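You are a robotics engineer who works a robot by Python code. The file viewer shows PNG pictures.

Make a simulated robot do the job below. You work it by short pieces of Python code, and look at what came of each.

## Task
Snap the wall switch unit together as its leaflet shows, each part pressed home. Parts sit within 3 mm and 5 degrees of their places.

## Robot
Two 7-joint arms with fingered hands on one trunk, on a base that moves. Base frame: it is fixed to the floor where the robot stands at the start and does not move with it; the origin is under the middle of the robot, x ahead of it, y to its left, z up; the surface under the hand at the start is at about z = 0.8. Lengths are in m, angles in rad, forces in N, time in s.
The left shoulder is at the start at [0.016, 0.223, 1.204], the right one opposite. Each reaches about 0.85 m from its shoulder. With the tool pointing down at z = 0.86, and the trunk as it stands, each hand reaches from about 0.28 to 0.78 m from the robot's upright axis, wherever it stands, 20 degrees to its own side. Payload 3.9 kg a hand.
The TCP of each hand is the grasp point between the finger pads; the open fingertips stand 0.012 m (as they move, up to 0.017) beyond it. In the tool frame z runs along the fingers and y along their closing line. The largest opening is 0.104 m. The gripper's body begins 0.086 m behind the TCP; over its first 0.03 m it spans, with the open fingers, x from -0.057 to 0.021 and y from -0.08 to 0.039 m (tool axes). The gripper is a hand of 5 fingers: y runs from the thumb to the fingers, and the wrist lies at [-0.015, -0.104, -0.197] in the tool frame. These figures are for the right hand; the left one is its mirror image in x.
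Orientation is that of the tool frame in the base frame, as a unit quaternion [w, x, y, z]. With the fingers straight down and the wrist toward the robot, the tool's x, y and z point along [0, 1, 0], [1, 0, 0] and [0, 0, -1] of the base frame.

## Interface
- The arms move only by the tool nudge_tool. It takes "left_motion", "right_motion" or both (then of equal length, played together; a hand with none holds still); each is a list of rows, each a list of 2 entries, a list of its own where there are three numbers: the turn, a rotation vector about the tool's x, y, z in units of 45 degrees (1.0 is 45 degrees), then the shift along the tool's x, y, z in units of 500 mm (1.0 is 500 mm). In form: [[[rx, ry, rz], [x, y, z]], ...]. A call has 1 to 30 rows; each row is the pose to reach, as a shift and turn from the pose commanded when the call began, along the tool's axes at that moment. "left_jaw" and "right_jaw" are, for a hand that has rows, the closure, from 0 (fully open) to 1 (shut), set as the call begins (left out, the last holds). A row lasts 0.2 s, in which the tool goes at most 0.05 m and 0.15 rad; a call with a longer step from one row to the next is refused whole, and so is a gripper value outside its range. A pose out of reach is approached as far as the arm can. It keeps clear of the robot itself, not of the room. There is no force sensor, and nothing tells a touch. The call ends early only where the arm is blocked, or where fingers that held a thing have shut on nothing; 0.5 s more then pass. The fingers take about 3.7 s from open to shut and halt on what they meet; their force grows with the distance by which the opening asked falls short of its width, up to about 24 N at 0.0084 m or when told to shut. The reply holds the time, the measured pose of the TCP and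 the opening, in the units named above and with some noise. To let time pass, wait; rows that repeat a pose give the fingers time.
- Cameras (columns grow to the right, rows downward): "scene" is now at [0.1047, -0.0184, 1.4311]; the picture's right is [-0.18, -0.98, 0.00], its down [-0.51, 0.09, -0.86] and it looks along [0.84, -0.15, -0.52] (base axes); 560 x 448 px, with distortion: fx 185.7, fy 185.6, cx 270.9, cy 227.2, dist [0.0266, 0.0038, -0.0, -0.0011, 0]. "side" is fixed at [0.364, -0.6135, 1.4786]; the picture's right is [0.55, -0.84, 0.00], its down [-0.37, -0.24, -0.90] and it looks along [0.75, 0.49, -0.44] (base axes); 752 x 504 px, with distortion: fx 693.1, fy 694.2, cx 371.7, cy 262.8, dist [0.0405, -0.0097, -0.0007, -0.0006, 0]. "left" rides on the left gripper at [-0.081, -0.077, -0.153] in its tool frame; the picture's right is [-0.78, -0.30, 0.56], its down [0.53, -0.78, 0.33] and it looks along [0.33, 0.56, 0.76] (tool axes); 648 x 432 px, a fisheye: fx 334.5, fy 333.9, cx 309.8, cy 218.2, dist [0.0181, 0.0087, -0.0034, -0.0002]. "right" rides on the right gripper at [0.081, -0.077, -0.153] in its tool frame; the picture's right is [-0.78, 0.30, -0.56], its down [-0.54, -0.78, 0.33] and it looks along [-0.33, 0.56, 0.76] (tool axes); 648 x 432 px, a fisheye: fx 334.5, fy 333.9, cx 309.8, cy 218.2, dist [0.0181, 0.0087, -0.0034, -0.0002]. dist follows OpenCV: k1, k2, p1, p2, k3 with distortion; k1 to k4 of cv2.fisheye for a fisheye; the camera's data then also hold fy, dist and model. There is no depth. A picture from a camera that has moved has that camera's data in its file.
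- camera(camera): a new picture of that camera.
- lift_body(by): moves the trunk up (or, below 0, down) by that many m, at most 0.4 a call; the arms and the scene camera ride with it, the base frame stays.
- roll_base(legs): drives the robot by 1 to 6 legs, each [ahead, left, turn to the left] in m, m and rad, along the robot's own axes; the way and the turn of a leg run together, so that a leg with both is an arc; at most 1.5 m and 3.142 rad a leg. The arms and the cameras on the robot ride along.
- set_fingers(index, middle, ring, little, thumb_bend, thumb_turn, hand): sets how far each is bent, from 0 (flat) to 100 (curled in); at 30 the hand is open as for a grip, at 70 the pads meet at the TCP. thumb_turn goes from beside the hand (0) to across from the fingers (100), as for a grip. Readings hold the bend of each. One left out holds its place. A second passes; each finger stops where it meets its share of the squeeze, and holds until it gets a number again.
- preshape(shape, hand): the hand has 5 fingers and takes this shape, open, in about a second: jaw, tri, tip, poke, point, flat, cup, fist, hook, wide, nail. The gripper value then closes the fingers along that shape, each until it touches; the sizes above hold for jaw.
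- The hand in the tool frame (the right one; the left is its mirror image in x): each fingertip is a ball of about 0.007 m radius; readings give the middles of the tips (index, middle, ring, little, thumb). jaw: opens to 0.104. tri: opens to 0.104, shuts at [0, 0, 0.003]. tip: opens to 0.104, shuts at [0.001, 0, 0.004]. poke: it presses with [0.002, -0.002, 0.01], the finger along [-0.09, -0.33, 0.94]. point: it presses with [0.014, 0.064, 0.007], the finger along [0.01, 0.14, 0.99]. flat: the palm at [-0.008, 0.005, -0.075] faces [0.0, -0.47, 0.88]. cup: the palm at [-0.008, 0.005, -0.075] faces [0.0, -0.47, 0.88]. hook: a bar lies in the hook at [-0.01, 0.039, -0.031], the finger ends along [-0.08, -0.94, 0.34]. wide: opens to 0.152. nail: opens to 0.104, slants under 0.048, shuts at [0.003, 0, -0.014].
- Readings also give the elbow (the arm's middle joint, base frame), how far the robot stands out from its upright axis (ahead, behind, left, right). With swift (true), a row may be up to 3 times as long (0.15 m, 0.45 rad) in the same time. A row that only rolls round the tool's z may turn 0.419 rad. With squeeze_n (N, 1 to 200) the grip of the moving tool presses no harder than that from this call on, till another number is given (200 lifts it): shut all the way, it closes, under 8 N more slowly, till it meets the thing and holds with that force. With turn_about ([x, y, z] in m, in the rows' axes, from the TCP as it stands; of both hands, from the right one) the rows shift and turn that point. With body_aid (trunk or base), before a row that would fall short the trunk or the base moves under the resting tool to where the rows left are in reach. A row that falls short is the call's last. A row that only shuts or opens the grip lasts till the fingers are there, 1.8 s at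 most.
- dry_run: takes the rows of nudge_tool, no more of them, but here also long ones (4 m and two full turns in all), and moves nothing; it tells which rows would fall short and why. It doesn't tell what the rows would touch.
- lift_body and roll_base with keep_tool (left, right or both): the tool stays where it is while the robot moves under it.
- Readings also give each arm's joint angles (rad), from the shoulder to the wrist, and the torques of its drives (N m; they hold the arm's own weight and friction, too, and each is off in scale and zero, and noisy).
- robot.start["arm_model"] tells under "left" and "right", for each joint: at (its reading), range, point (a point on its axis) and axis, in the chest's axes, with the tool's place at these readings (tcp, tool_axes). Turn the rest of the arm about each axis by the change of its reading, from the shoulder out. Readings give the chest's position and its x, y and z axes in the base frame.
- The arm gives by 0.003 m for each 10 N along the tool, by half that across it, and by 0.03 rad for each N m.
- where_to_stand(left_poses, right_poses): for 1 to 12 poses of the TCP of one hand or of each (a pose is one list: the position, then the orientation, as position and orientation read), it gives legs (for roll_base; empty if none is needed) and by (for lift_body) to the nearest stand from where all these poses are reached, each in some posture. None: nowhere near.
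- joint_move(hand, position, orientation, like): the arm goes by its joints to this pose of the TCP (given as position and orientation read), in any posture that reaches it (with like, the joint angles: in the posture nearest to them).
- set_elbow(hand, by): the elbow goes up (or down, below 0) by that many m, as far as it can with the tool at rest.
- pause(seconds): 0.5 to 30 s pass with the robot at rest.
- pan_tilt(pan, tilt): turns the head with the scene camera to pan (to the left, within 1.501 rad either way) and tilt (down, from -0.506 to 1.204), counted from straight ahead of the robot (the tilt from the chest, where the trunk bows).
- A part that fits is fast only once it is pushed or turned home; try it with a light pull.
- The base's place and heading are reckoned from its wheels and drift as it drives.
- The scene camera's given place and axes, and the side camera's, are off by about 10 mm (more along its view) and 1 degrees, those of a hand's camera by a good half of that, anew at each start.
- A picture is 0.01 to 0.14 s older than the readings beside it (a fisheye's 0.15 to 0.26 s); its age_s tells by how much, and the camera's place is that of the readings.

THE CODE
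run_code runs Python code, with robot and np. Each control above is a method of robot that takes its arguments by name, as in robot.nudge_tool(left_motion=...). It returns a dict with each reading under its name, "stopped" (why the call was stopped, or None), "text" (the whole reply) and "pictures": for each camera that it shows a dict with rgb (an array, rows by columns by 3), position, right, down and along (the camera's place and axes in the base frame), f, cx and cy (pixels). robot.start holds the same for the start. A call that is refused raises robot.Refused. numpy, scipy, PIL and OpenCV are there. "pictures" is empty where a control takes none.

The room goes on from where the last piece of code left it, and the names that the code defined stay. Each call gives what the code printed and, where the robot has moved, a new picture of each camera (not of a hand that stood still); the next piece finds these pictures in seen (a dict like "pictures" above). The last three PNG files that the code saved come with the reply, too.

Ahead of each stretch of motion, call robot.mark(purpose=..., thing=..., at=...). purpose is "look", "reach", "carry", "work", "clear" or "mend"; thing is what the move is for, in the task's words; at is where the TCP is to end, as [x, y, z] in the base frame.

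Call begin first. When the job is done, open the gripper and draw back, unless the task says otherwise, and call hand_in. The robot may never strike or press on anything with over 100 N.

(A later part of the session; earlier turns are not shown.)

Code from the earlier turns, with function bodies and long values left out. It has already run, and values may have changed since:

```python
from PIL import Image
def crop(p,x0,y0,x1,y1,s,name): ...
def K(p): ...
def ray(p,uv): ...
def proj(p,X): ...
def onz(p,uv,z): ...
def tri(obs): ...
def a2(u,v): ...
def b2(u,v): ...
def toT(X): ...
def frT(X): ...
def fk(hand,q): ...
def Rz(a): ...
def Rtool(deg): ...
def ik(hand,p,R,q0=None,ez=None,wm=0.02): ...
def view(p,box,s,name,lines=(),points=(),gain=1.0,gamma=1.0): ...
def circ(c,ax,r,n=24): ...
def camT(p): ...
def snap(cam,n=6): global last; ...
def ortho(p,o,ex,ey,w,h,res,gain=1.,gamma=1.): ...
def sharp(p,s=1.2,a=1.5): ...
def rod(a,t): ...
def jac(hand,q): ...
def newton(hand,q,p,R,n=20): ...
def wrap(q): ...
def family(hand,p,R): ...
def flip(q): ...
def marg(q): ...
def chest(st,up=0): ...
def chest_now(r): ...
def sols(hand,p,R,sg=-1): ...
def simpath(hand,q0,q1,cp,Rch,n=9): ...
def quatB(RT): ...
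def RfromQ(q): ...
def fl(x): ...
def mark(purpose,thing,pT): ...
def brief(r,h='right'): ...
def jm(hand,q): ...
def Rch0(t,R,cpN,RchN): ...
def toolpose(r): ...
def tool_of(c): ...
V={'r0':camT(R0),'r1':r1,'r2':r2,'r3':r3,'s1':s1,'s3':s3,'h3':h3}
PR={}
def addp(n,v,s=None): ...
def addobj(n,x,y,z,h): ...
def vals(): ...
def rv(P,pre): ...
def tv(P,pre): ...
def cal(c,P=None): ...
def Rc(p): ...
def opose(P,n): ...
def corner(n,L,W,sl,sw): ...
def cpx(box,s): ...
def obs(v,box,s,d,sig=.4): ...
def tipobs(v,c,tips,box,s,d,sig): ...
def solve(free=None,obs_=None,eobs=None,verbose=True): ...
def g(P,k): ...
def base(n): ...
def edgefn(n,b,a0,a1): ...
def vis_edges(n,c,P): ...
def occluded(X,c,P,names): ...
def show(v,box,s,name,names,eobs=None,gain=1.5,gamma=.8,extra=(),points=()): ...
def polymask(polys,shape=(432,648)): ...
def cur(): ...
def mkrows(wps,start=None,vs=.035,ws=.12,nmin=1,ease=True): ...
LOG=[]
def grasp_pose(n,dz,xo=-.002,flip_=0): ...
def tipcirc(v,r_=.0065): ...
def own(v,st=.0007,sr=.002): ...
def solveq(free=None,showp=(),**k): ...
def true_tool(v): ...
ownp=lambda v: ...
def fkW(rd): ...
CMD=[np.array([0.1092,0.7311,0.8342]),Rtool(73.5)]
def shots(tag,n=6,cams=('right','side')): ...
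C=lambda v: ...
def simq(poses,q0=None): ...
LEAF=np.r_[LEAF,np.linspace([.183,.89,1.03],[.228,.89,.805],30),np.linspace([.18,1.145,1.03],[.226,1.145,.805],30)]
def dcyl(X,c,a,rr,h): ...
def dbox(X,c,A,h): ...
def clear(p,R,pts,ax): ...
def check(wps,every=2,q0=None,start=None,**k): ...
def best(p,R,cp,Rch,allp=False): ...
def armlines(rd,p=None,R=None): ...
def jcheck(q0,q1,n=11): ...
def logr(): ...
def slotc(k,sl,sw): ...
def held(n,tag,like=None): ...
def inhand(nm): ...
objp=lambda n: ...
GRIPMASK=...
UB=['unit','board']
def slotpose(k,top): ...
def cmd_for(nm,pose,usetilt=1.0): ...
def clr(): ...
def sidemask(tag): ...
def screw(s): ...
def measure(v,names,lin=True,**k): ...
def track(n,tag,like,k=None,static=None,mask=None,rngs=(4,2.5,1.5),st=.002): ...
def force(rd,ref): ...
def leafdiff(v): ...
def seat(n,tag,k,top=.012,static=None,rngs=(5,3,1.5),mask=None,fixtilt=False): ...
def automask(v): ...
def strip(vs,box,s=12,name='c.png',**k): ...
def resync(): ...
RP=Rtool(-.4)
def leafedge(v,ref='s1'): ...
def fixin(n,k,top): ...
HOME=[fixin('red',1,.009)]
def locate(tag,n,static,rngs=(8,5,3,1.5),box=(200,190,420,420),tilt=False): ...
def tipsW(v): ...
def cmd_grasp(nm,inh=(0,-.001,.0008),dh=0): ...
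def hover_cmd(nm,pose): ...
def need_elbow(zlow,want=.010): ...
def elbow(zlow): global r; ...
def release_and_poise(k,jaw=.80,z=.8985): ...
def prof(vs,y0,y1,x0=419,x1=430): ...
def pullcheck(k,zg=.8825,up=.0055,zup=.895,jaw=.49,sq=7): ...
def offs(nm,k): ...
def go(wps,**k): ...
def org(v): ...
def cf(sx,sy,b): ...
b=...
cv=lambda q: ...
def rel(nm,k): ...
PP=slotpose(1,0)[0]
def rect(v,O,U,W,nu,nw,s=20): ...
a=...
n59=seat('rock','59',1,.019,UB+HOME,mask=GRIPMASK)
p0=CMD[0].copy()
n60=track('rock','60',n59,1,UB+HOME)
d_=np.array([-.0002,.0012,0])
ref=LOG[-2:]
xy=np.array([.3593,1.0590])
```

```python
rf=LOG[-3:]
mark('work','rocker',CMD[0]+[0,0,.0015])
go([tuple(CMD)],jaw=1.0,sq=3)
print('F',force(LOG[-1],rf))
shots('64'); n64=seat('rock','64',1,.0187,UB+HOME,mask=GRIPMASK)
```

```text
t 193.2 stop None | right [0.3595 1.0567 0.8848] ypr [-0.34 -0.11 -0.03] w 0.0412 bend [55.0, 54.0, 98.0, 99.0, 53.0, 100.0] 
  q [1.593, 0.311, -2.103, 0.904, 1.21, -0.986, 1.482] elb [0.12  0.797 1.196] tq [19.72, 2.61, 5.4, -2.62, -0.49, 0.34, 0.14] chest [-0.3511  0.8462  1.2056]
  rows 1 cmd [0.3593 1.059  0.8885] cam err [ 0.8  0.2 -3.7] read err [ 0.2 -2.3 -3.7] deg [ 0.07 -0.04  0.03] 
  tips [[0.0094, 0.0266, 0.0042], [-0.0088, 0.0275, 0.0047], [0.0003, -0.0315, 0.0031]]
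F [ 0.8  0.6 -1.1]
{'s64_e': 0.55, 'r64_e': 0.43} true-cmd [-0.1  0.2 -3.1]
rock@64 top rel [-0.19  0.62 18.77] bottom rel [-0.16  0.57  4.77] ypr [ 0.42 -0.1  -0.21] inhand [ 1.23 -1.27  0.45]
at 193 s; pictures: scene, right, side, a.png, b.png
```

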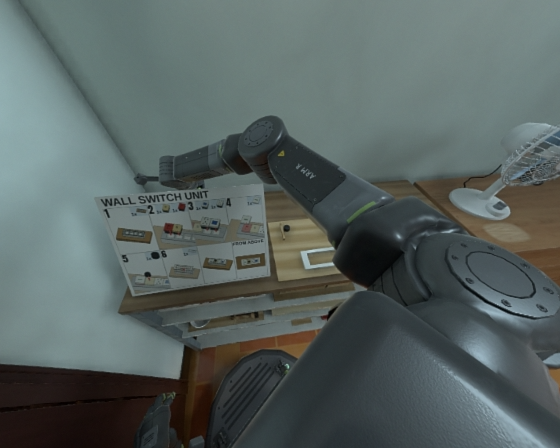

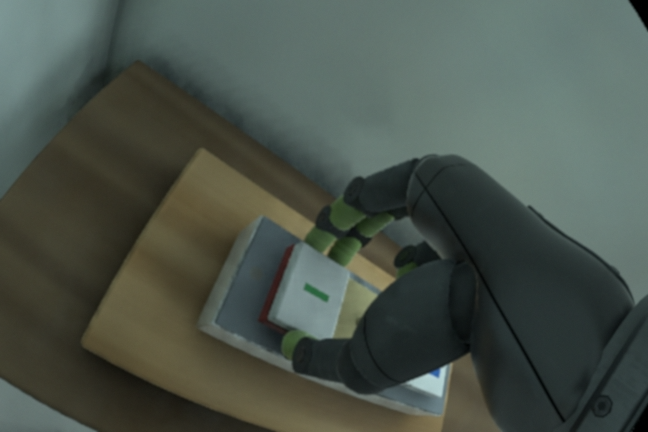

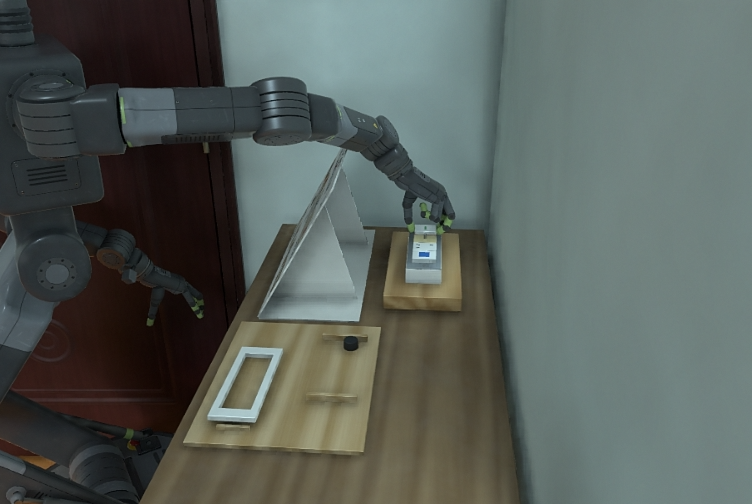

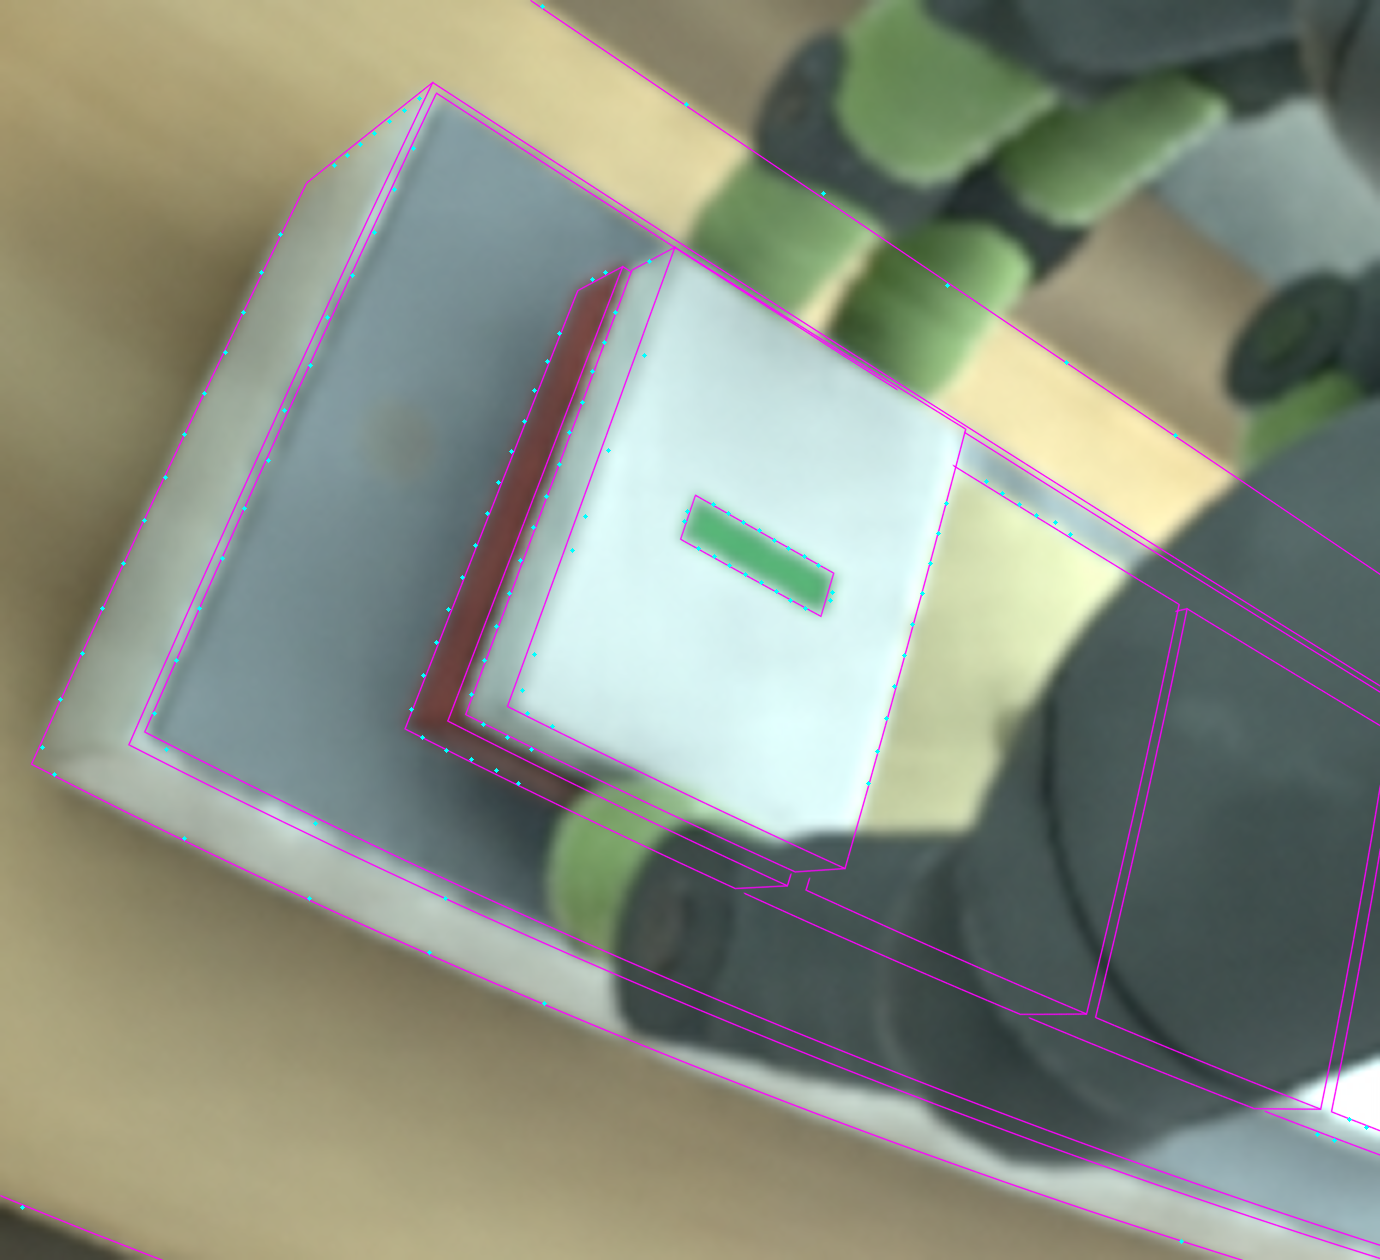

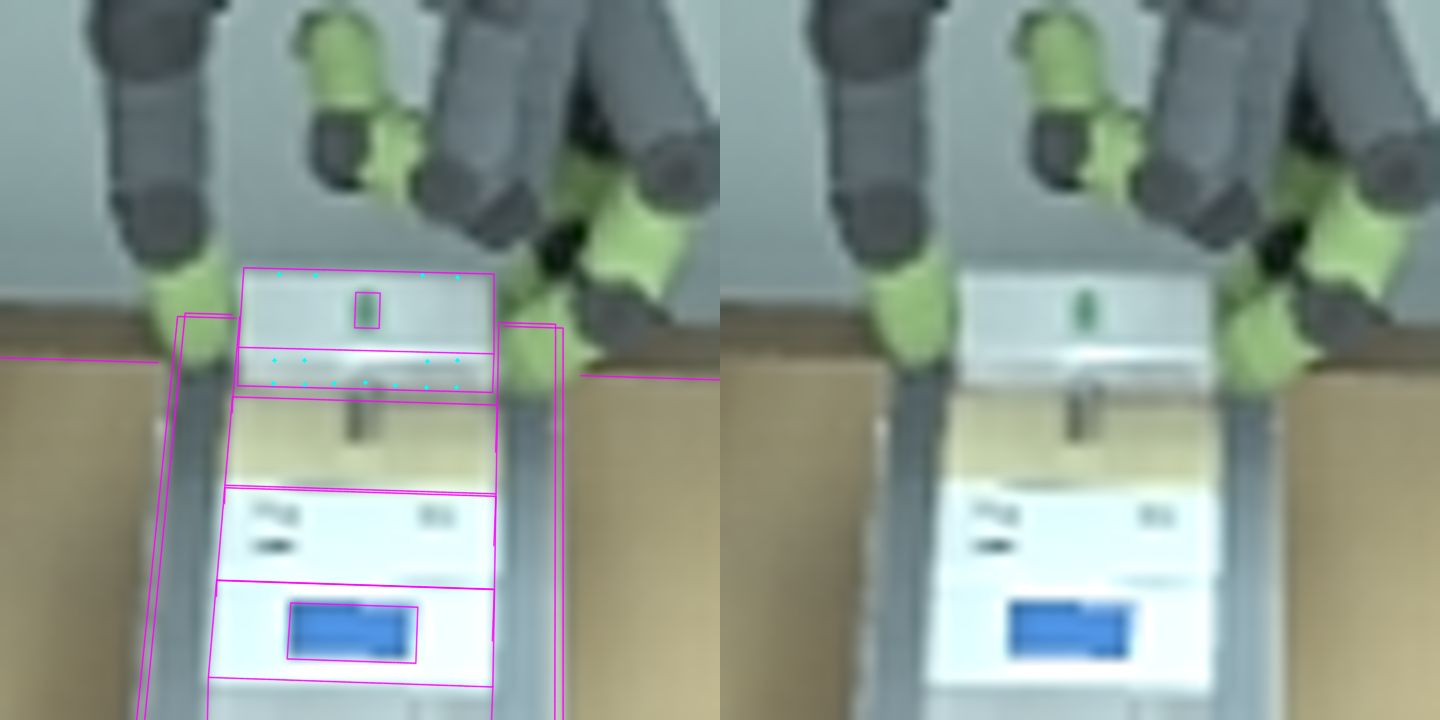

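```python
go([(CMD[0]+[0,0,.0011],RP)],nmin=2); print('F',force(LOG[-1],rf))
shots('65'); n65=seat('rock','65',1,.0187,UB+HOME,mask=GRIPMASK)
def gc(t):
    im=V['s'+t]['rgb'].astype(float)[221:233,421:430]; g_=np.clip(im[...,1]-im[...,0]-np.median(im[...,1]-im[...,0])-3,0,None)
    yy,xx=np.mgrid[221:233,421:430]; return (np.array([(g_*xx).sum(),(g_*yy).sum()])/g_.sum()).round(2)
for t in ('51','63','64','65'): print(t,gc(t))
```

```text
t 194.5 stop None | right [0.3604 1.0577 0.8847] ypr [-0.34  0.   -0.  ] w 0.0405 bend [55.0, 55.0, 98.0, 99.0, 53.0, 100.0] 
  q [1.593, 0.305, -2.101, 0.894, 1.213, -0.988, 1.477] elb [0.115 0.804 1.196] tq [21.02, 1.72, 6.5, -3.23, -0.73, 0.8, 0.24] chest [-0.351   0.846   1.2056]
  rows 2 cmd [0.3593 1.059  0.8896] cam err [ 1.3 -1.1 -2.8] read err [ 1.1 -1.3 -4.9] deg [-0.13 -0.03  0.01] 
  tips [[0.0092, 0.0257, 0.0035], [-0.0088, 0.0275, 0.0047], [0.0003, -0.0315, 0.0031]]
F [-0.3 -1.5 -2.6]
{'s65_e': 0.63, 'r65_e': 0.37} true-cmd [ 0.2  0.7 -3.8]
rock@65 top rel [-0.13  0.59 18.53] bottom rel [-0.13  0.51  4.54] ypr [ 0.41  0.01 -0.34] inhand [ 0.7  -1.51  1.13]
51 [425.06 227.74]
63 [425.08 227.79]
64 [425.02 227.71]
65 [425.03 227.72]
at 194 s; pictures: scene, side, a.png, b.png
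```

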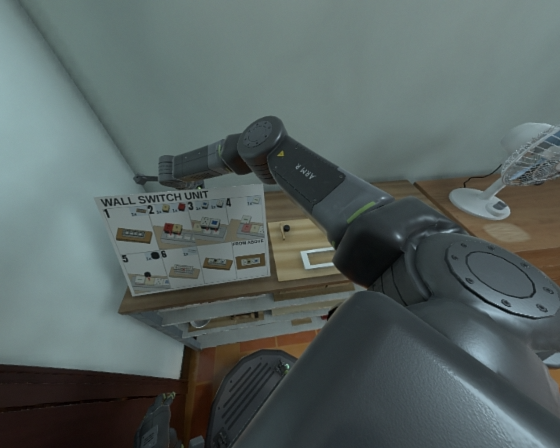

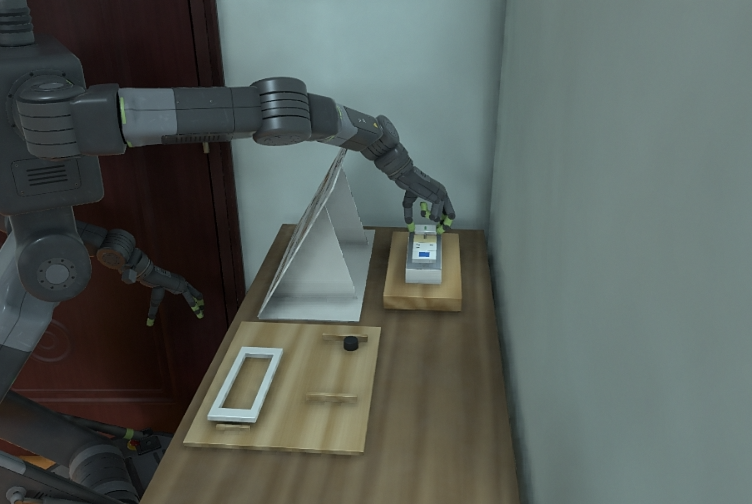

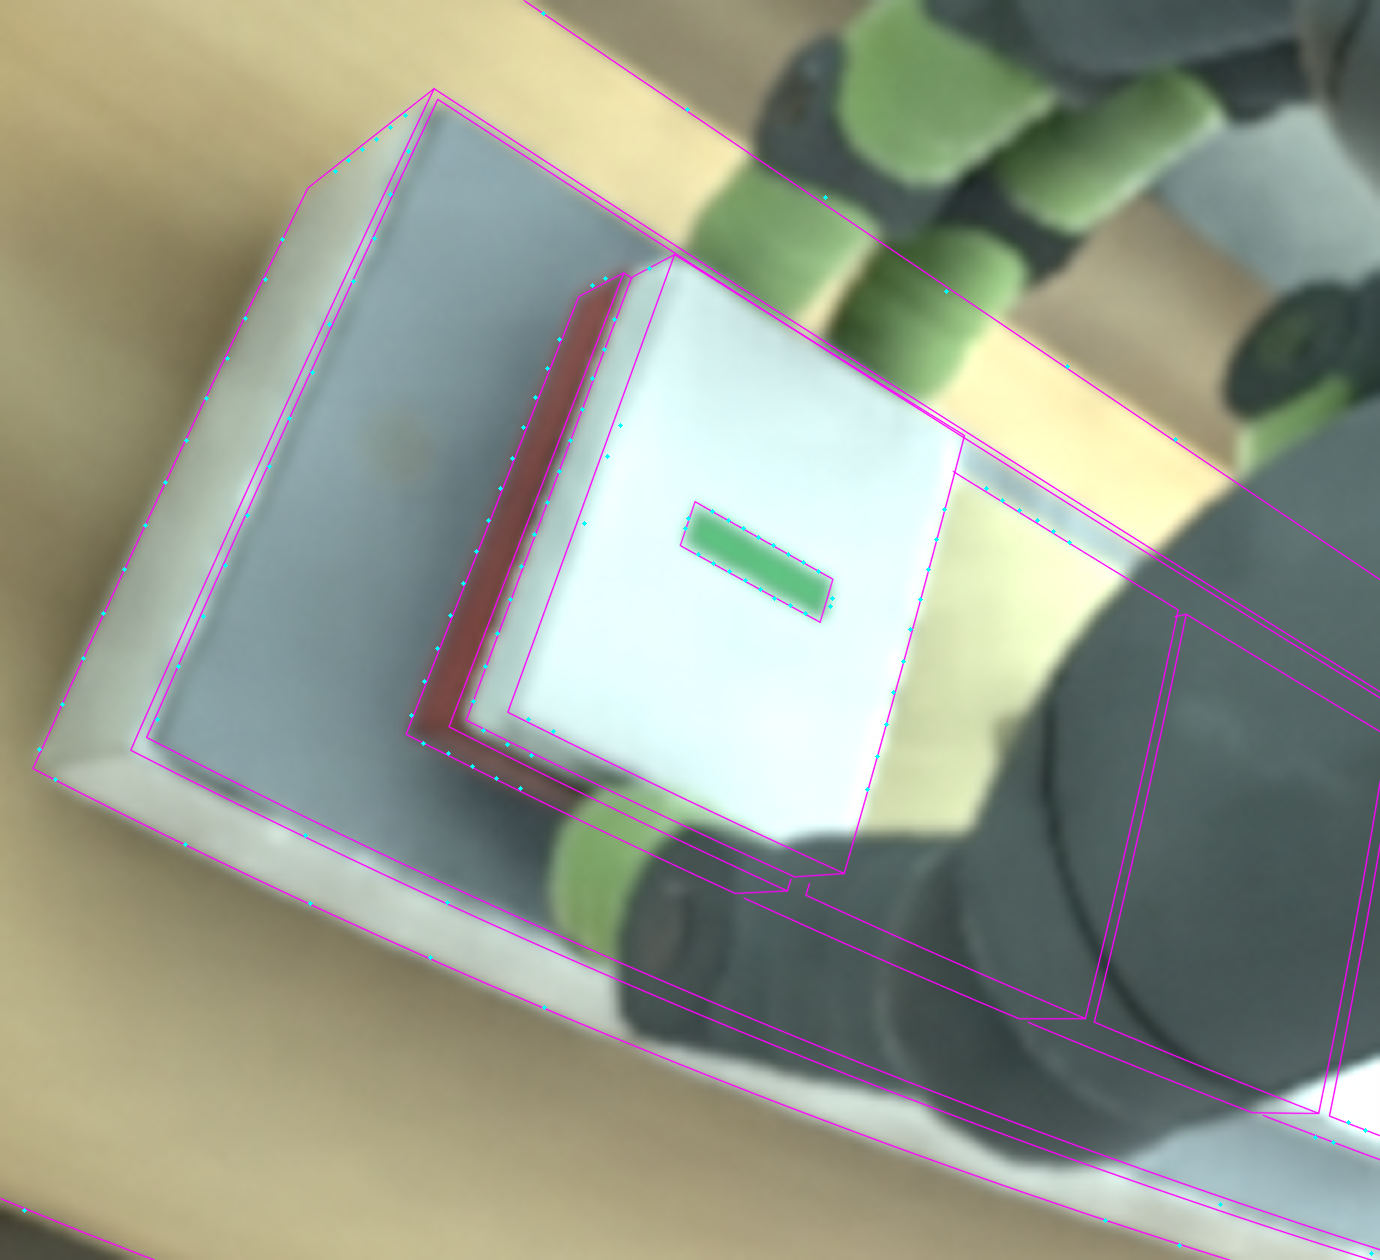

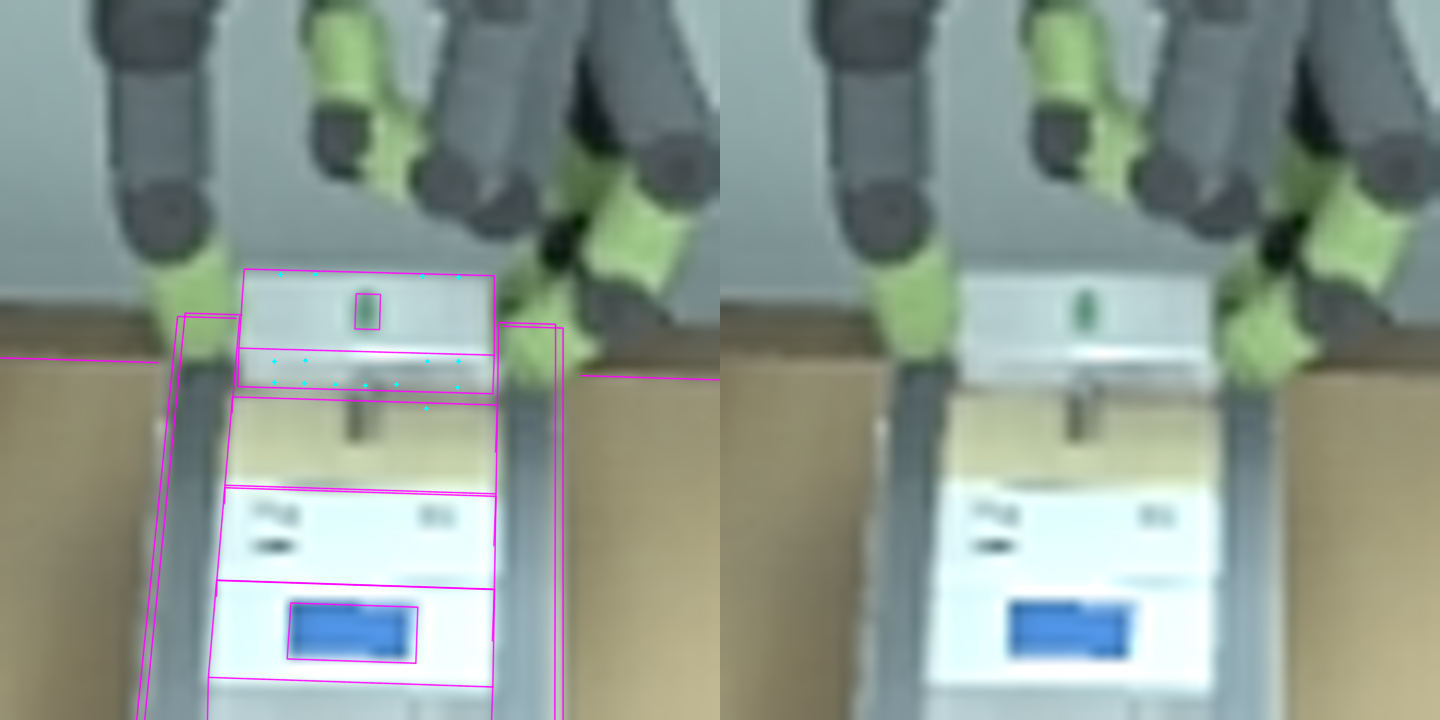

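```python
HOME.append(fixin('rock',1,.0186)); PR['rock@home_y'][0]+=.0005; PR['rock@home_x'][0]-=.0002
ims=[]
for v in ['r3','r4','r17','r18','r26','r27','s42','s43']:
    u=proj(C(v),np.array([.234,.713,.815]))[0].astype(int); h=25 if v[0]=='r' else 15
    ims.append(view(V[v],(u[0]-h,u[1]-h,u[0]+h,u[1]+h),150//h,None,gain=2.2,gamma=.6)); print(v,u-h)
Image.fromarray(np.vstack([np.hstack(ims[:4]),np.hstack(ims[4:])])).save('a.png')
ims=[]
for v in ['r25','r29','r30','r33','r38','r41','r42','r46']:
    u=proj(C(v),slotpose(2,.016)[0])[0].astype(int); h=25
    ims.append(view(V[v],(u[0]-h,u[1]-h,u[0]+h,u[1]+h),150//h,None,gain=1.5,gamma=.9)); print(v,u-h)
Image.fromarray(np.vstack([np.hstack(ims[:4]),np.hstack(ims[4:])])).save('b.png')
```

```text
r3 [314 298]
r4 [373 316]
r17 [138 148]
r18 [148 138]
r26 [319  80]
r27 [334  66]
s42 [335 327]
s43 [335 327]
r25 [282 268]
r29 [213 235]
r30 [222 235]
r33 [236 228]
r38 [158 192]
r41 [162 195]
r42 [166 187]
r46 [313 299]
at 194 s; pictures: a.png, b.png
```

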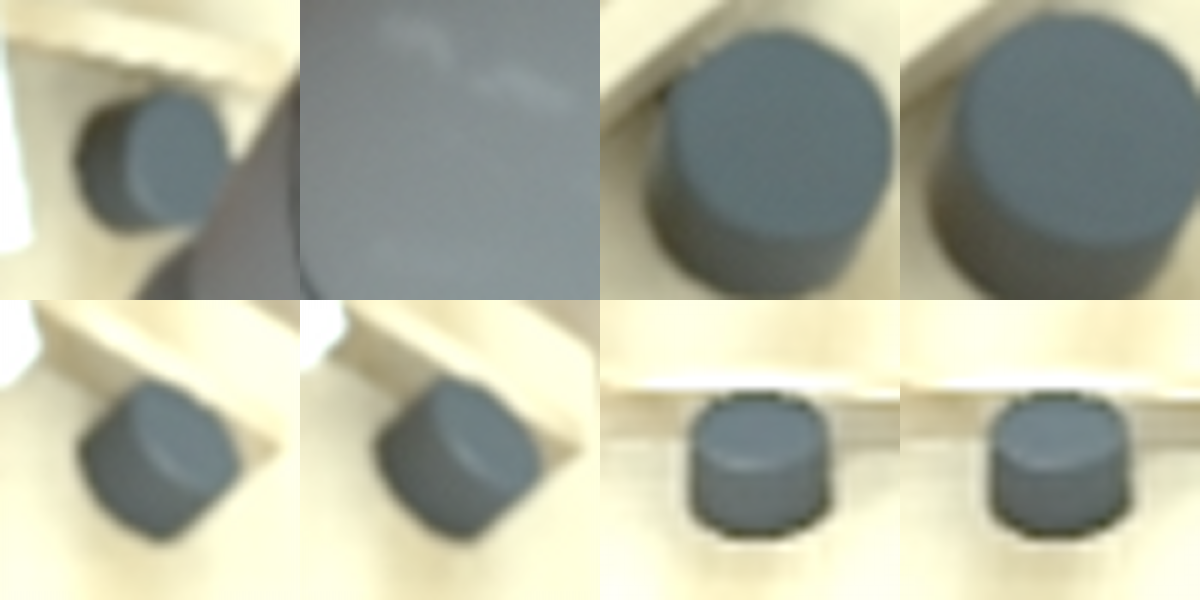

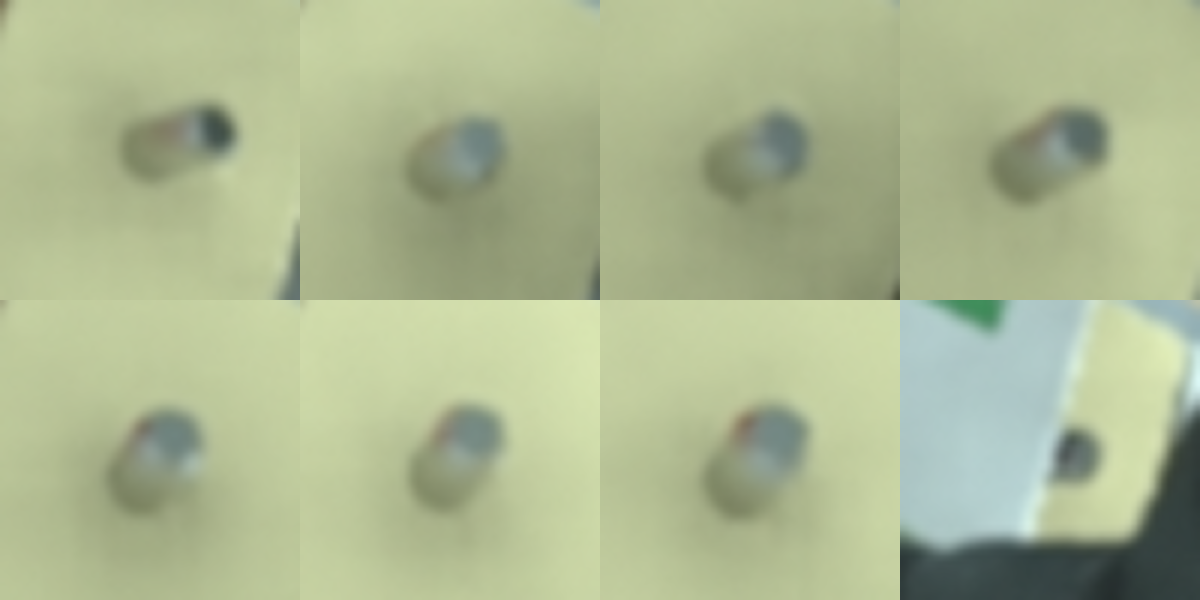

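```python
_vis_box=globals().get('_vis_box',vis_edges); _occ_box=globals().get('_occ_box',occluded)
CYL={'knob':('KD','KH'),'spin':('SPD','SPH')}
def arcfn(n,a0,a1,z0,z1):
    def f(P,t):
        p,R=opose(P,n); D,H=[P[k] for k in CYL[base(n)]]; a=a0+(a1-a0)*t
        return np.c_[D/2*np.cos(a),D/2*np.sin(a),-H*(z0+(z1-z0)*t)]@R.T+p
    return f
def vis_edges(n,c,P):
    if base(n) not in CYL: return _vis_box(n,c,P)
    p,R=opose(P,n); e=R.T@(c['position']-p); ph=np.arctan2(e[1],e[0]); al=np.arccos(min(1,P[CYL[base(n)][0]]/2/np.hypot(*e[:2])))
    o=[(arcfn(n,ph+al,ph+np.pi,0,0),'sil',None),(arcfn(n,ph-al,ph-np.pi,0,0),'sil',None),(arcfn(n,ph-al,ph+al,0,0),'crease',None),(arcfn(n,ph-al,ph,1,1),'sil',None),(arcfn(n,ph,ph+al,1,1),'sil',None)]
    if base(n)=='spin' or c['f']>500: o=[(arcfn(n,ph+al,ph+2*np.pi-al,0,0),'sil',None),o[2],(arcfn(n,ph-al,ph+al,1,1),'sil',None)]
    return o+[(arcfn(n,ph+s*al,ph+s*al,0,1),'sil',None) for s in (1,-1)]
def occluded(X,c,P,names):
    occ=_occ_box(X,c,P,[n for n in names if base(n) not in CYL])
    for n in names:
        if base(n) in CYL:
            p,R=opose(P,n); D,H=[P[k] for k in CYL[base(n)]]; o=(X-p)@R; d=R.T@(c['position']-p)-o; r_=D/2-3e-4
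            A=(d[:,:2]**2).sum(1); B=(o[:,:2]*d[:,:2]).sum(1); Cc=(o[:,:2]**2).sum(1)-r_**2; q=B*B-A*Cc; sq=np.sqrt(np.maximum(q,0))
            z1=(-H+2e-4-o[:,2])/d[:,2]; z2=(-2e-4-o[:,2])/d[:,2]
            tn=np.maximum((-B-sq)/A,np.minimum(z1,z2)); tf=np.minimum((-B+sq)/A,np.maximum(z1,z2)); occ|=(q>0)&(tn<tf)&(tf>0)
    return occ
addp('KD',.024,.003); addp('KH',.014,.003); addobj('knob',.2335,.712,.8214,0); PR['knob_h'][2]=1e-4
addp('SPD',.006,.001); addp('SPH',.010,.003); addobj('spin',*slotpose(2,.0203)[0],0); PR['spin_h'][2]=1e-4
vs_=['r17','r18','r26','r27','r28','s42']
for rng in (6,4,2.5,1.5):
    E=sum([measure(v,['knob'],rng=rng if v[0]=='r' else min(rng,2.5),lin=False) for v in vs_],[])
    det,_=solve(objp('knob')+['KD','KH'],[],E,verbose=rng==1.5)
ims=[]
for v in vs_:
    u=proj(C(v),np.array([.234,.713,.815]))[0].astype(int); h=40 if v[0]=='r' else 20
    ims.append(show(v,(u[0]-h,u[1]-h,u[0]+h,u[1]+h),200//h,None,['knob'],eobs=E,gain=1.8,gamma=.6))
Image.fromarray(np.vstack([np.hstack(ims[:3]),np.hstack(ims[3:])])).save('a.png')
vs_=['r25','r29','r33','r38','r41','r42']
for rng in (2.5,1.5,1.5):
    E=sum([measure(v,['spin'],rng=rng,lin=False,step=2,sep=2,crease=False) for v in vs_],[])
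    det,_=solve(objp('spin')+['SPD','SPH'],[],E,verbose=rng==1.5)
print((opose(vals(),'spin')[0]-slotpose(2,0)[0])*1000)
ims=[]
for v in vs_:
    u=proj(C(v),slotpose(2,.016)[0])[0].astype(int); h=20
    ims.append(show(v,(u[0]-h,u[1]-h,u[0]+h,u[1]+h),200//h,None,['spin'],eobs=E,gain=1.5,gamma=.9))
Image.fromarray(np.vstack([np.hstack(ims[:3]),np.hstack(ims[3:])])).save('b.png')
```

```text
rms {'r17_e': 0.51, 'r18_e': 0.53, 'r27_e': 0.32, 'r28_e': 0.31, 'r26_e': 0.25, 's42_e': 0.23}
knob_x=233.5±0.1 knob_y=710.9±0.1 knob_z=823.3±0.1 knob_h=-0.00°±0.01 KD=24.6±0.1 KH=15.0±0.2
rms {'r38_e': 0.18, 'r25_e': 0.43, 'r41_e': 0.17, 'r42_e': 0.21, 'r33_e': 0.32, 'r29_e': 0.37}
spin_x=358.4±0.1 spin_y=1021.6±0.1 spin_z=884.8±0.2 spin_h=-0.00°±0.01 SPD=5.8±0.1 SPH=9.6±0.2
rms {'r38_e': 0.18, 'r25_e': 0.43, 'r41_e': 0.17, 'r42_e': 0.21, 'r33_e': 0.32, 'r29_e': 0.36}
spin_x=358.4±0.1 spin_y=1021.6±0.1 spin_z=884.8±0.2 spin_h=-0.00°±0.01 SPD=5.8±0.1 SPH=9.6±0.2
[ 0.6485 -0.1891 18.6341]
at 194 s; pictures: a.png, b.png
```

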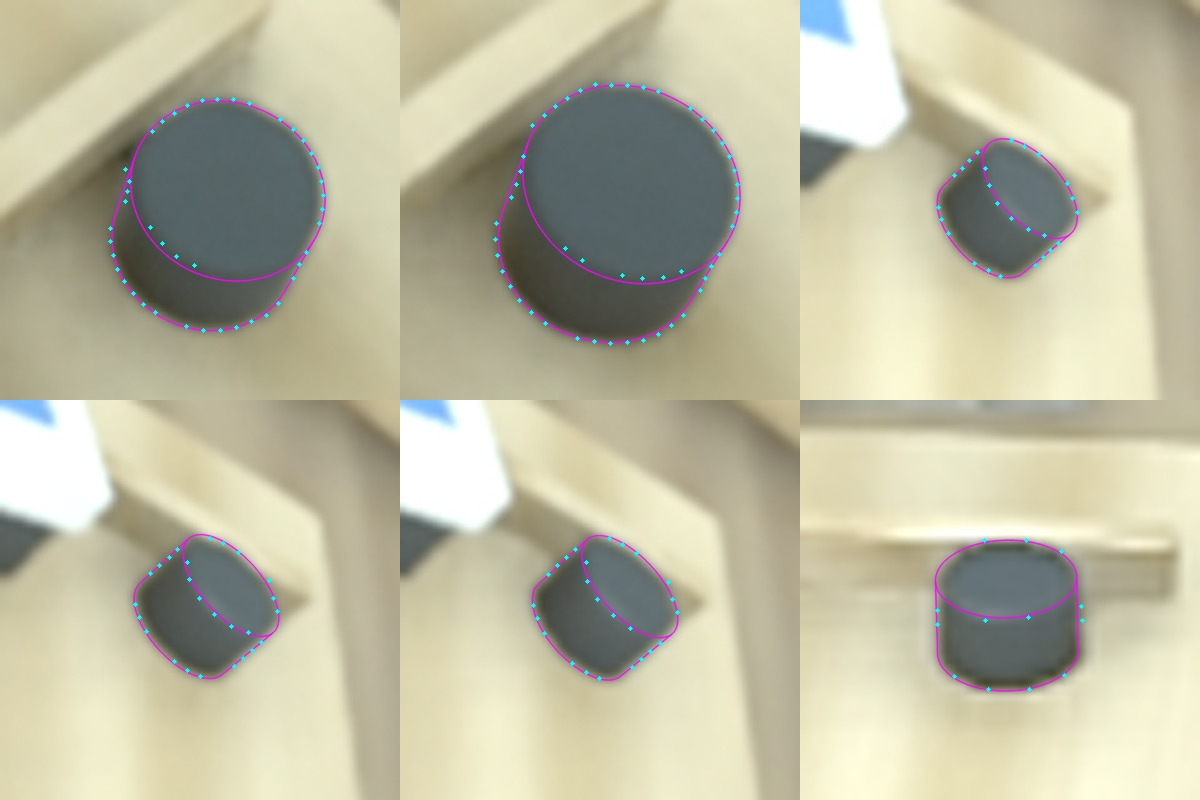

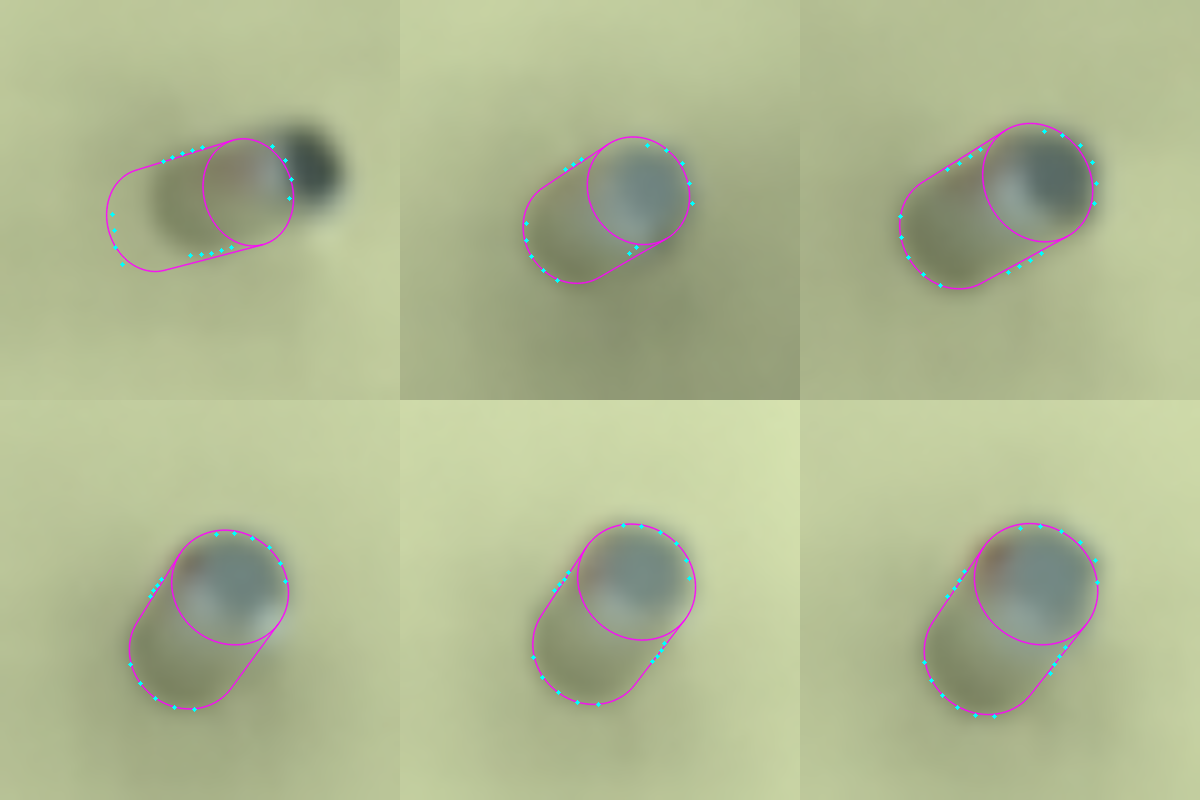

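```python
vs_=['r29','r30','r31','r32','r33','r37','r38','r39','r40','r41','r42']
addobj('spin',*slotpose(2,.0203)[0],0); PR['spin_h'][2]=1e-4
for rng in (2.5,1.5,1.4):
    E=sum([measure(v,['spin'],rng=rng,lin=False,step=2,sep=2,crease=False) for v in vs_],[])
    det,_=solve(objp('spin')+['SPD','SPH'],[],E,verbose=rng==1.4)
print((opose(vals(),'spin')[0]-slotpose(2,0)[0])*1000)
addobj('st2',.2215,.7322,.8180,0)
vs_=['r3','r17','r18','r26','r27','s42']
for rng in (3,2,1.5):
    E=sum([measure(v,['st2'],occl=['st2','knob'],rng=rng if v[0]=='r' else 1.5,lin=False,ming=1.2,sep=2) for v in vs_],[])
    det,_=solve(objp('st2')+['S1L','STW','STH'],[],E,verbose=rng==1.5)
ims=[]
for v in vs_:
    u=proj(C(v),np.array([.224,.723,.815]))[0].astype(int); h=80 if v in('r17','r18') else 40
    ims.append(show(v,(u[0]-h,u[1]-h,u[0]+h,u[1]+h),240//h,None,['knob','st2'],eobs=E,gain=1.4,gamma=.9))
Image.fromarray(np.vstack([np.hstack(ims[:3]),np.hstack(ims[3:])])).save('a.png')
def Rk(h,tilt): return Rtool(h)@rod([0,1,0],np.radians(tilt))
print(Rk(0,6)@[0,0,-1])
P=vals(); K=opose(P,'knob')[0]
def stripd(X):
    p,R=opose(P,'st2'); o=R.T@(X-p); return np.linalg.norm(o-np.clip(o,[-P['S1L']/2,-P['STW']/2,-.012],[P['S1L']/2,P['STW']/2,0]))
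for h in (0,5,10,15,20):
    for t in (0,4,8,12):
        R=Rk(h,t); p=K+[0,0,-.006]-R@[.001,-.001,.004]
        print(h,t,'cam',round((np.linalg.norm(LEAF-(p+R@[.085,-.082,-.16]),axis=1).min()-.028)*1000,1),'index',round((stripd(p+R@[.009,.0225,.004])-.007)*1000,1))
```

```text
rms {'r30_e': 0.32, 'r42_e': 0.25, 'r37_e': 0.26, 'r39_e': 0.2, 'r31_e': 0.31, 'r38_e': 0.17, 'r41_e': 0.13, 'r33_e': 0.23, 'r32_e': 0.45, 'r29_e': 0.5, 'r40_e': 0.08}
spin_x=357.9±0.1 spin_y=1021.7±0.0 spin_z=885.6±0.2 spin_h=-0.00°±0.01 SPD=5.9±0.1 SPH=9.2±0.2
[ 0.1095 -0.1013 19.3894]
rms {'r17_e': 0.33, 'r18_e': 0.42, 'r27_e': 0.68, 'r26_e': 0.59, 'r3_e': 0.7, 's42_e': 0.38}
st2_x=224.6±0.2 st2_y=734.8±0.1 st2_z=813.0±0.2 st2_h=-0.21°±0.11 S1L=83.4±0.3 STW=5.6±0.1 STH=7.1±0.3
[ 0.     -0.1045  0.9945]
0 0 cam -15.6 index 6.6
0 4 cam -4.8 index 6.8
0 8 cam 7.4 index 7.1
0 12 cam 19.9 index 7.4
5 0 cam -8.7 index 4.7
5 4 cam 3.4 index 4.9
5 8 cam 15.1 index 5.2
5 12 cam 27.5 index 5.6
10 0 cam 0.6 index 2.9
10 4 cam 11.9 index 3.2
10 8 cam 23.4 index 3.5
10 12 cam 35.3 index 3.9
15 0 cam 10.4 index 1.3
15 4 cam 20.8 index 1.6
15 8 cam 32.0 index 2.0
15 12 cam 43.4 index 2.4
20 0 cam 20.0 index -0.1
20 4 cam 30.1 index 0.2
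20 8 cam 40.7 index 0.6
20 12 cam 51.5 index 1.1
at 194 s; pictures: a.png
```

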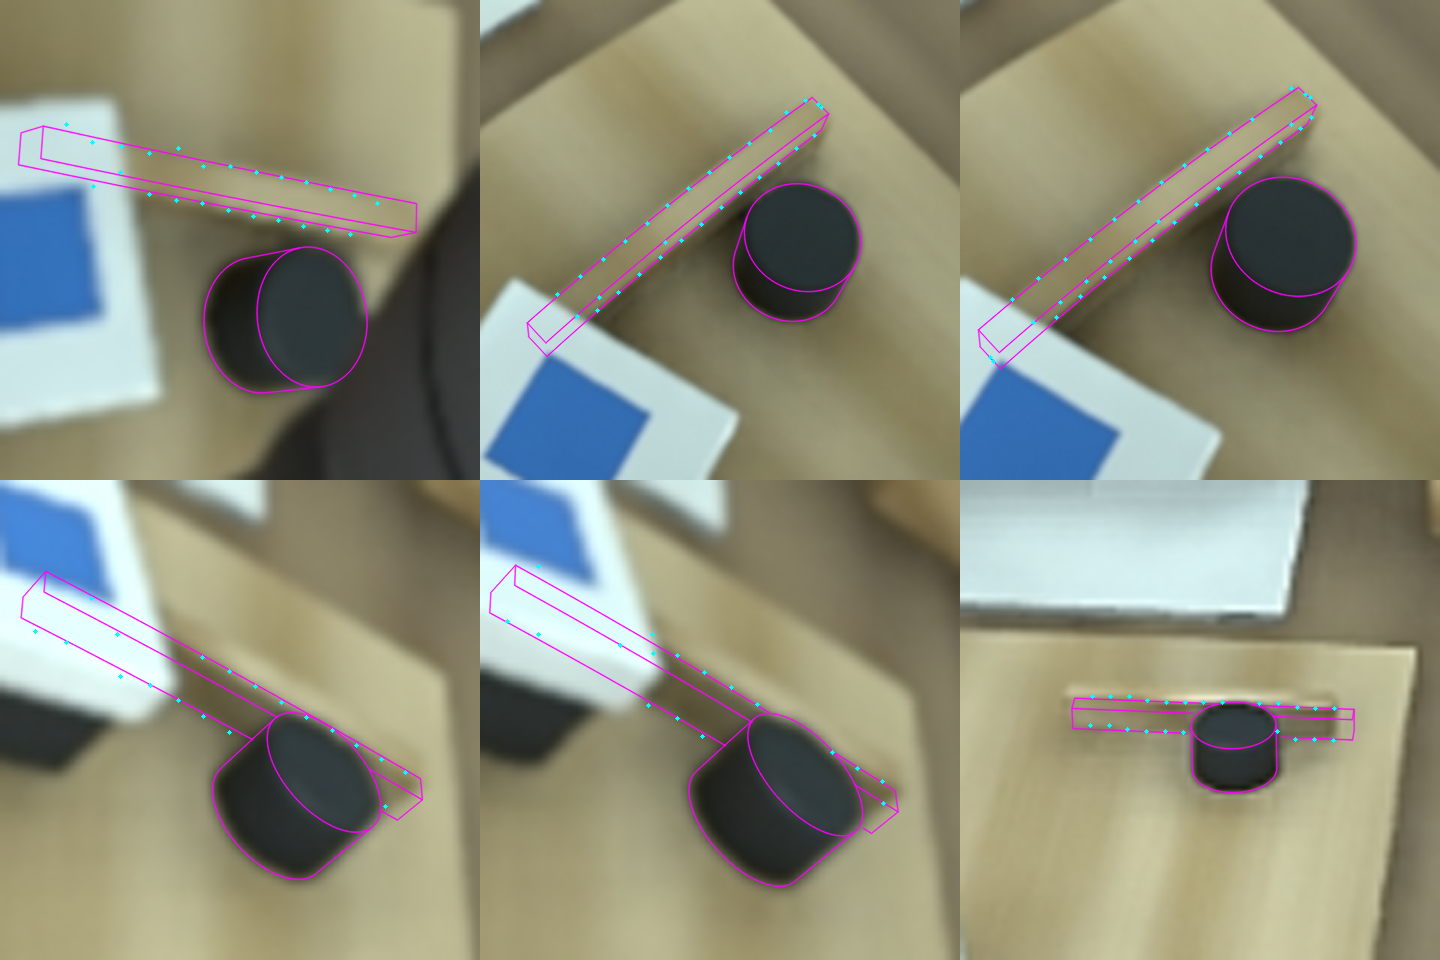

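```python
addobj('st2',.2215,.7321,.8194,0); addp('S1L',.081,.002); addp('STW',.005,.001); addp('STH',.012,.001)
addobj('spin',*slotpose(2,.0196)[0],0); HOME.append('spin')
RK=Rk(5,8); pk=K+[0,0,-.0053]-RK@[.002,-.001,.004]; print(pk)
pkh=pk+[.001,-.003,.024]
W=[(np.r_[CMD[0][:2]+[.002,0],.918],RP),([.375,1.03,.945],RP),([.382,.9,.945],RP),([.375,.76,.935],Rk(5,3)),([.32,.68,.905],Rk(8,8)),(pkh+[.01,-.012,.025],RK),(pkh,RK)]
check(W,every=1,vs=.045,ws=.14)
ims=[]
for v in vs_:
    u=proj(C(v),np.array([.224,.723,.815]))[0].astype(int); h=80 if v in('r17','r18') else 40
    ims.append(show(v,(u[0]-h,u[1]-h,u[0]+h,u[1]+h),240//h,None,['knob','st2'],eobs=[],gain=1.4,gamma=.9))
Image.fromarray(np.vstack([np.hstack(ims[:3]),np.hstack(ims[3:])])).save('a.png')
Ln=LEAF[LEAF[:,1]<LEAF[:,1].min()+.012]; print(Ln.min(0),Ln.max(0),len(Ln))
a=view(C('r44'),(300,0,648,200),4,None,points=Ln[::3],gain=1.5); b=view(C('s44'),(200,110,548,330),4,None,points=Ln[::3],gain=1.2)
Image.fromarray(np.vstack([a,b])).save('b.png')
```

```text
[0.2348 0.7085 0.8216]
0 [0.361 1.059 0.914] 0 [ 1.64  0.31 -2.09  0.91  1.24 -1.02  1.45] m 0.48 elb [0.12 0.8  1.21] (np.float64(0.032), 'fore') True
1 [0.374 1.034 0.944] 0 [ 1.7   0.4  -2.08  0.98  1.26 -1.04  1.4 ] m 0.48 elb [0.12 0.77 1.23] (np.float64(0.061), 'wrist') True
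2 [0.379 0.99  0.945] 0 [ 1.74  0.52 -2.11  1.13  1.22 -1.02  1.43] m 0.46 elb [0.13 0.73 1.24] (np.float64(0.065), 'wrist') True
3 [0.381 0.945 0.945] 0 [ 1.78  0.65 -2.14  1.25  1.18 -1.01  1.44] m 0.43 elb [0.13 0.69 1.25] (np.float64(0.067), 'wrist') True
4 [0.382 0.901 0.945] 0 [ 1.81  0.77 -2.16  1.36  1.14 -0.99  1.43] m 0.4 elb [0.13 0.64 1.25] (np.float64(0.067), 'wrist') True
5 [0.381 0.857 0.944] 0 [ 1.85  0.9  -2.19  1.45  1.1  -0.95  1.4 ] m 0.38 elb [0.12 0.6  1.25] (np.float64(0.065), 'wrist') True
6 [0.379 0.812 0.941] 2 [ 1.88  1.04 -2.21  1.52  1.08 -0.89  1.32] m 0.35 elb [0.11 0.56 1.25] (np.float64(0.068), 'j7') True
7 [0.376 0.768 0.936] 5 [ 1.91  1.17 -2.23  1.57  1.08 -0.82  1.21] m 0.33 elb [0.09 0.52 1.24] (np.float64(0.067), 'cam') True
8 [0.365 0.726 0.928] 6 [ 1.93  1.32 -2.25  1.62  1.08 -0.76  1.1 ] m 0.32 elb [0.06 0.48 1.23] (np.float64(0.055), 'cam') True
9 [0.341 0.691 0.916] 8 [ 1.95  1.47 -2.26  1.69  1.08 -0.7   1.01] m 0.3 elb [0.03 0.45 1.21] (np.float64(0.055), 'cam') True
10 [0.303 0.681 0.898] 8 [ 1.94  1.58 -2.28  1.82  0.96 -0.7   1.08] m 0.29 elb [0.01 0.42 1.2 ] (np.float64(0.049), 'cam') True
11 [0.262 0.688 0.883] 6 [ 1.91  1.64 -2.31  1.97  0.77 -0.76  1.29] m 0.26 elb [-0.01  0.41  1.19] (np.float64(0.039), 'cam') True
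12 [0.24  0.698 0.861] 5 [ 1.87  1.61 -2.37  2.03  0.61 -0.76  1.48] m 0.19 elb [-0.    0.42  1.19] (np.float64(0.031), 'cam') True
13 [0.236 0.705 0.846] 5 [ 1.84  1.56 -2.42  2.02  0.52 -0.74  1.6 ] m 0.15 elb [0.01 0.43 1.2 ] (np.float64(0.022), 'cam') True
Traceback (most recent call last):
  File "code105", line 9, in <module>
    u=proj(C(v),np.array([.224,.723,.815]))[0].astype(int); h=80 if v in('r17','r18') else 40
      ~~~~^^^^^^^^^^^^^^^^^^^^^^^^^^^^^^^^^
  File "code2", line 21, in proj
    return cv2.projectPoints(c,np.zeros(3),np.zeros(3),K(p),np.array(p['dist']))[0].reshape(-1,2)
                                                       ~^^^
TypeError: 'numpy.ndarray' object is not callable
at 194 s; pictures: none, as the robot has not moved
```

```python
KN=K.copy()
import linecache
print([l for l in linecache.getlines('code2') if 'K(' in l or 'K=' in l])
def K(p): return np.array([[p['f'],0,p['cx']],[0,p['fy'],p['cy']],[0,0,1.]])
ims=[]
for v in vs_:
    u=proj(C(v),np.array([.224,.723,.815]))[0].astype(int); h=80 if v in('r17','r18') else 40
    ims.append(show(v,(u[0]-h,u[1]-h,u[0]+h,u[1]+h),240//h,None,['knob','st2'],eobs=[],gain=1.4,gamma=.9))
Image.fromarray(np.vstack([np.hstack(ims[:3]),np.hstack(ims[3:])])).save('a.png')
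Ln=LEAF[LEAF[:,1]<LEAF[:,1].min()+.012]; print(Ln.min(0),Ln.max(0),len(Ln))
a=view(C('r44'),(300,0,648,200),4,None,points=Ln[::3],gain=1.5); b=view(C('s42'),(200,110,548,330),4,None,points=Ln[::3],gain=1.2)
Image.fromarray(np.vstack([a,b])).save('b.png')
print([ (j['range']) for j in robot.start['arm_model']['right']['joints']] if 'joints' in robot.start['arm_model']['right'] else robot.start['arm_model']['right'])
```

```text
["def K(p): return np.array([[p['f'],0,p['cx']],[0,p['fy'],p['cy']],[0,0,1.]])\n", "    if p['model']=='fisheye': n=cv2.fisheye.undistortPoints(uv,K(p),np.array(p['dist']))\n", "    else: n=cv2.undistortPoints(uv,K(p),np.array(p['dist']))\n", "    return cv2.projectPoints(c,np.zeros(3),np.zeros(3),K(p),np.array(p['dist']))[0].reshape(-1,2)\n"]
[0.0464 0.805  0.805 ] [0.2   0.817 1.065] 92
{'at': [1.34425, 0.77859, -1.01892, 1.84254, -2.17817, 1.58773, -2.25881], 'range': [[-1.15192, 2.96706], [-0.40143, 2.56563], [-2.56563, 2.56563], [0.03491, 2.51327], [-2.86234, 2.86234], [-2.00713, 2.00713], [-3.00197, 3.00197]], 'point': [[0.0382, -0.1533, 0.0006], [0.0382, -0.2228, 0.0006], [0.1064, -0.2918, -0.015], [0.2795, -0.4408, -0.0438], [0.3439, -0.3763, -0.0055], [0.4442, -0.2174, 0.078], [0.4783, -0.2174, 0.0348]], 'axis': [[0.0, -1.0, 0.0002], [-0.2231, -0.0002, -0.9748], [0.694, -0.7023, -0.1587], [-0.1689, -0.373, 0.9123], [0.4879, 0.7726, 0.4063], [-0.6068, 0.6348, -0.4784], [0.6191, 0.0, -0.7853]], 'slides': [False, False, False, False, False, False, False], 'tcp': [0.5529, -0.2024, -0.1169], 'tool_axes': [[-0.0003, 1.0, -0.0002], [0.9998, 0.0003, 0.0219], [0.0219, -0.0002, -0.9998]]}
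at 194 s; pictures: a.png, b.png
```

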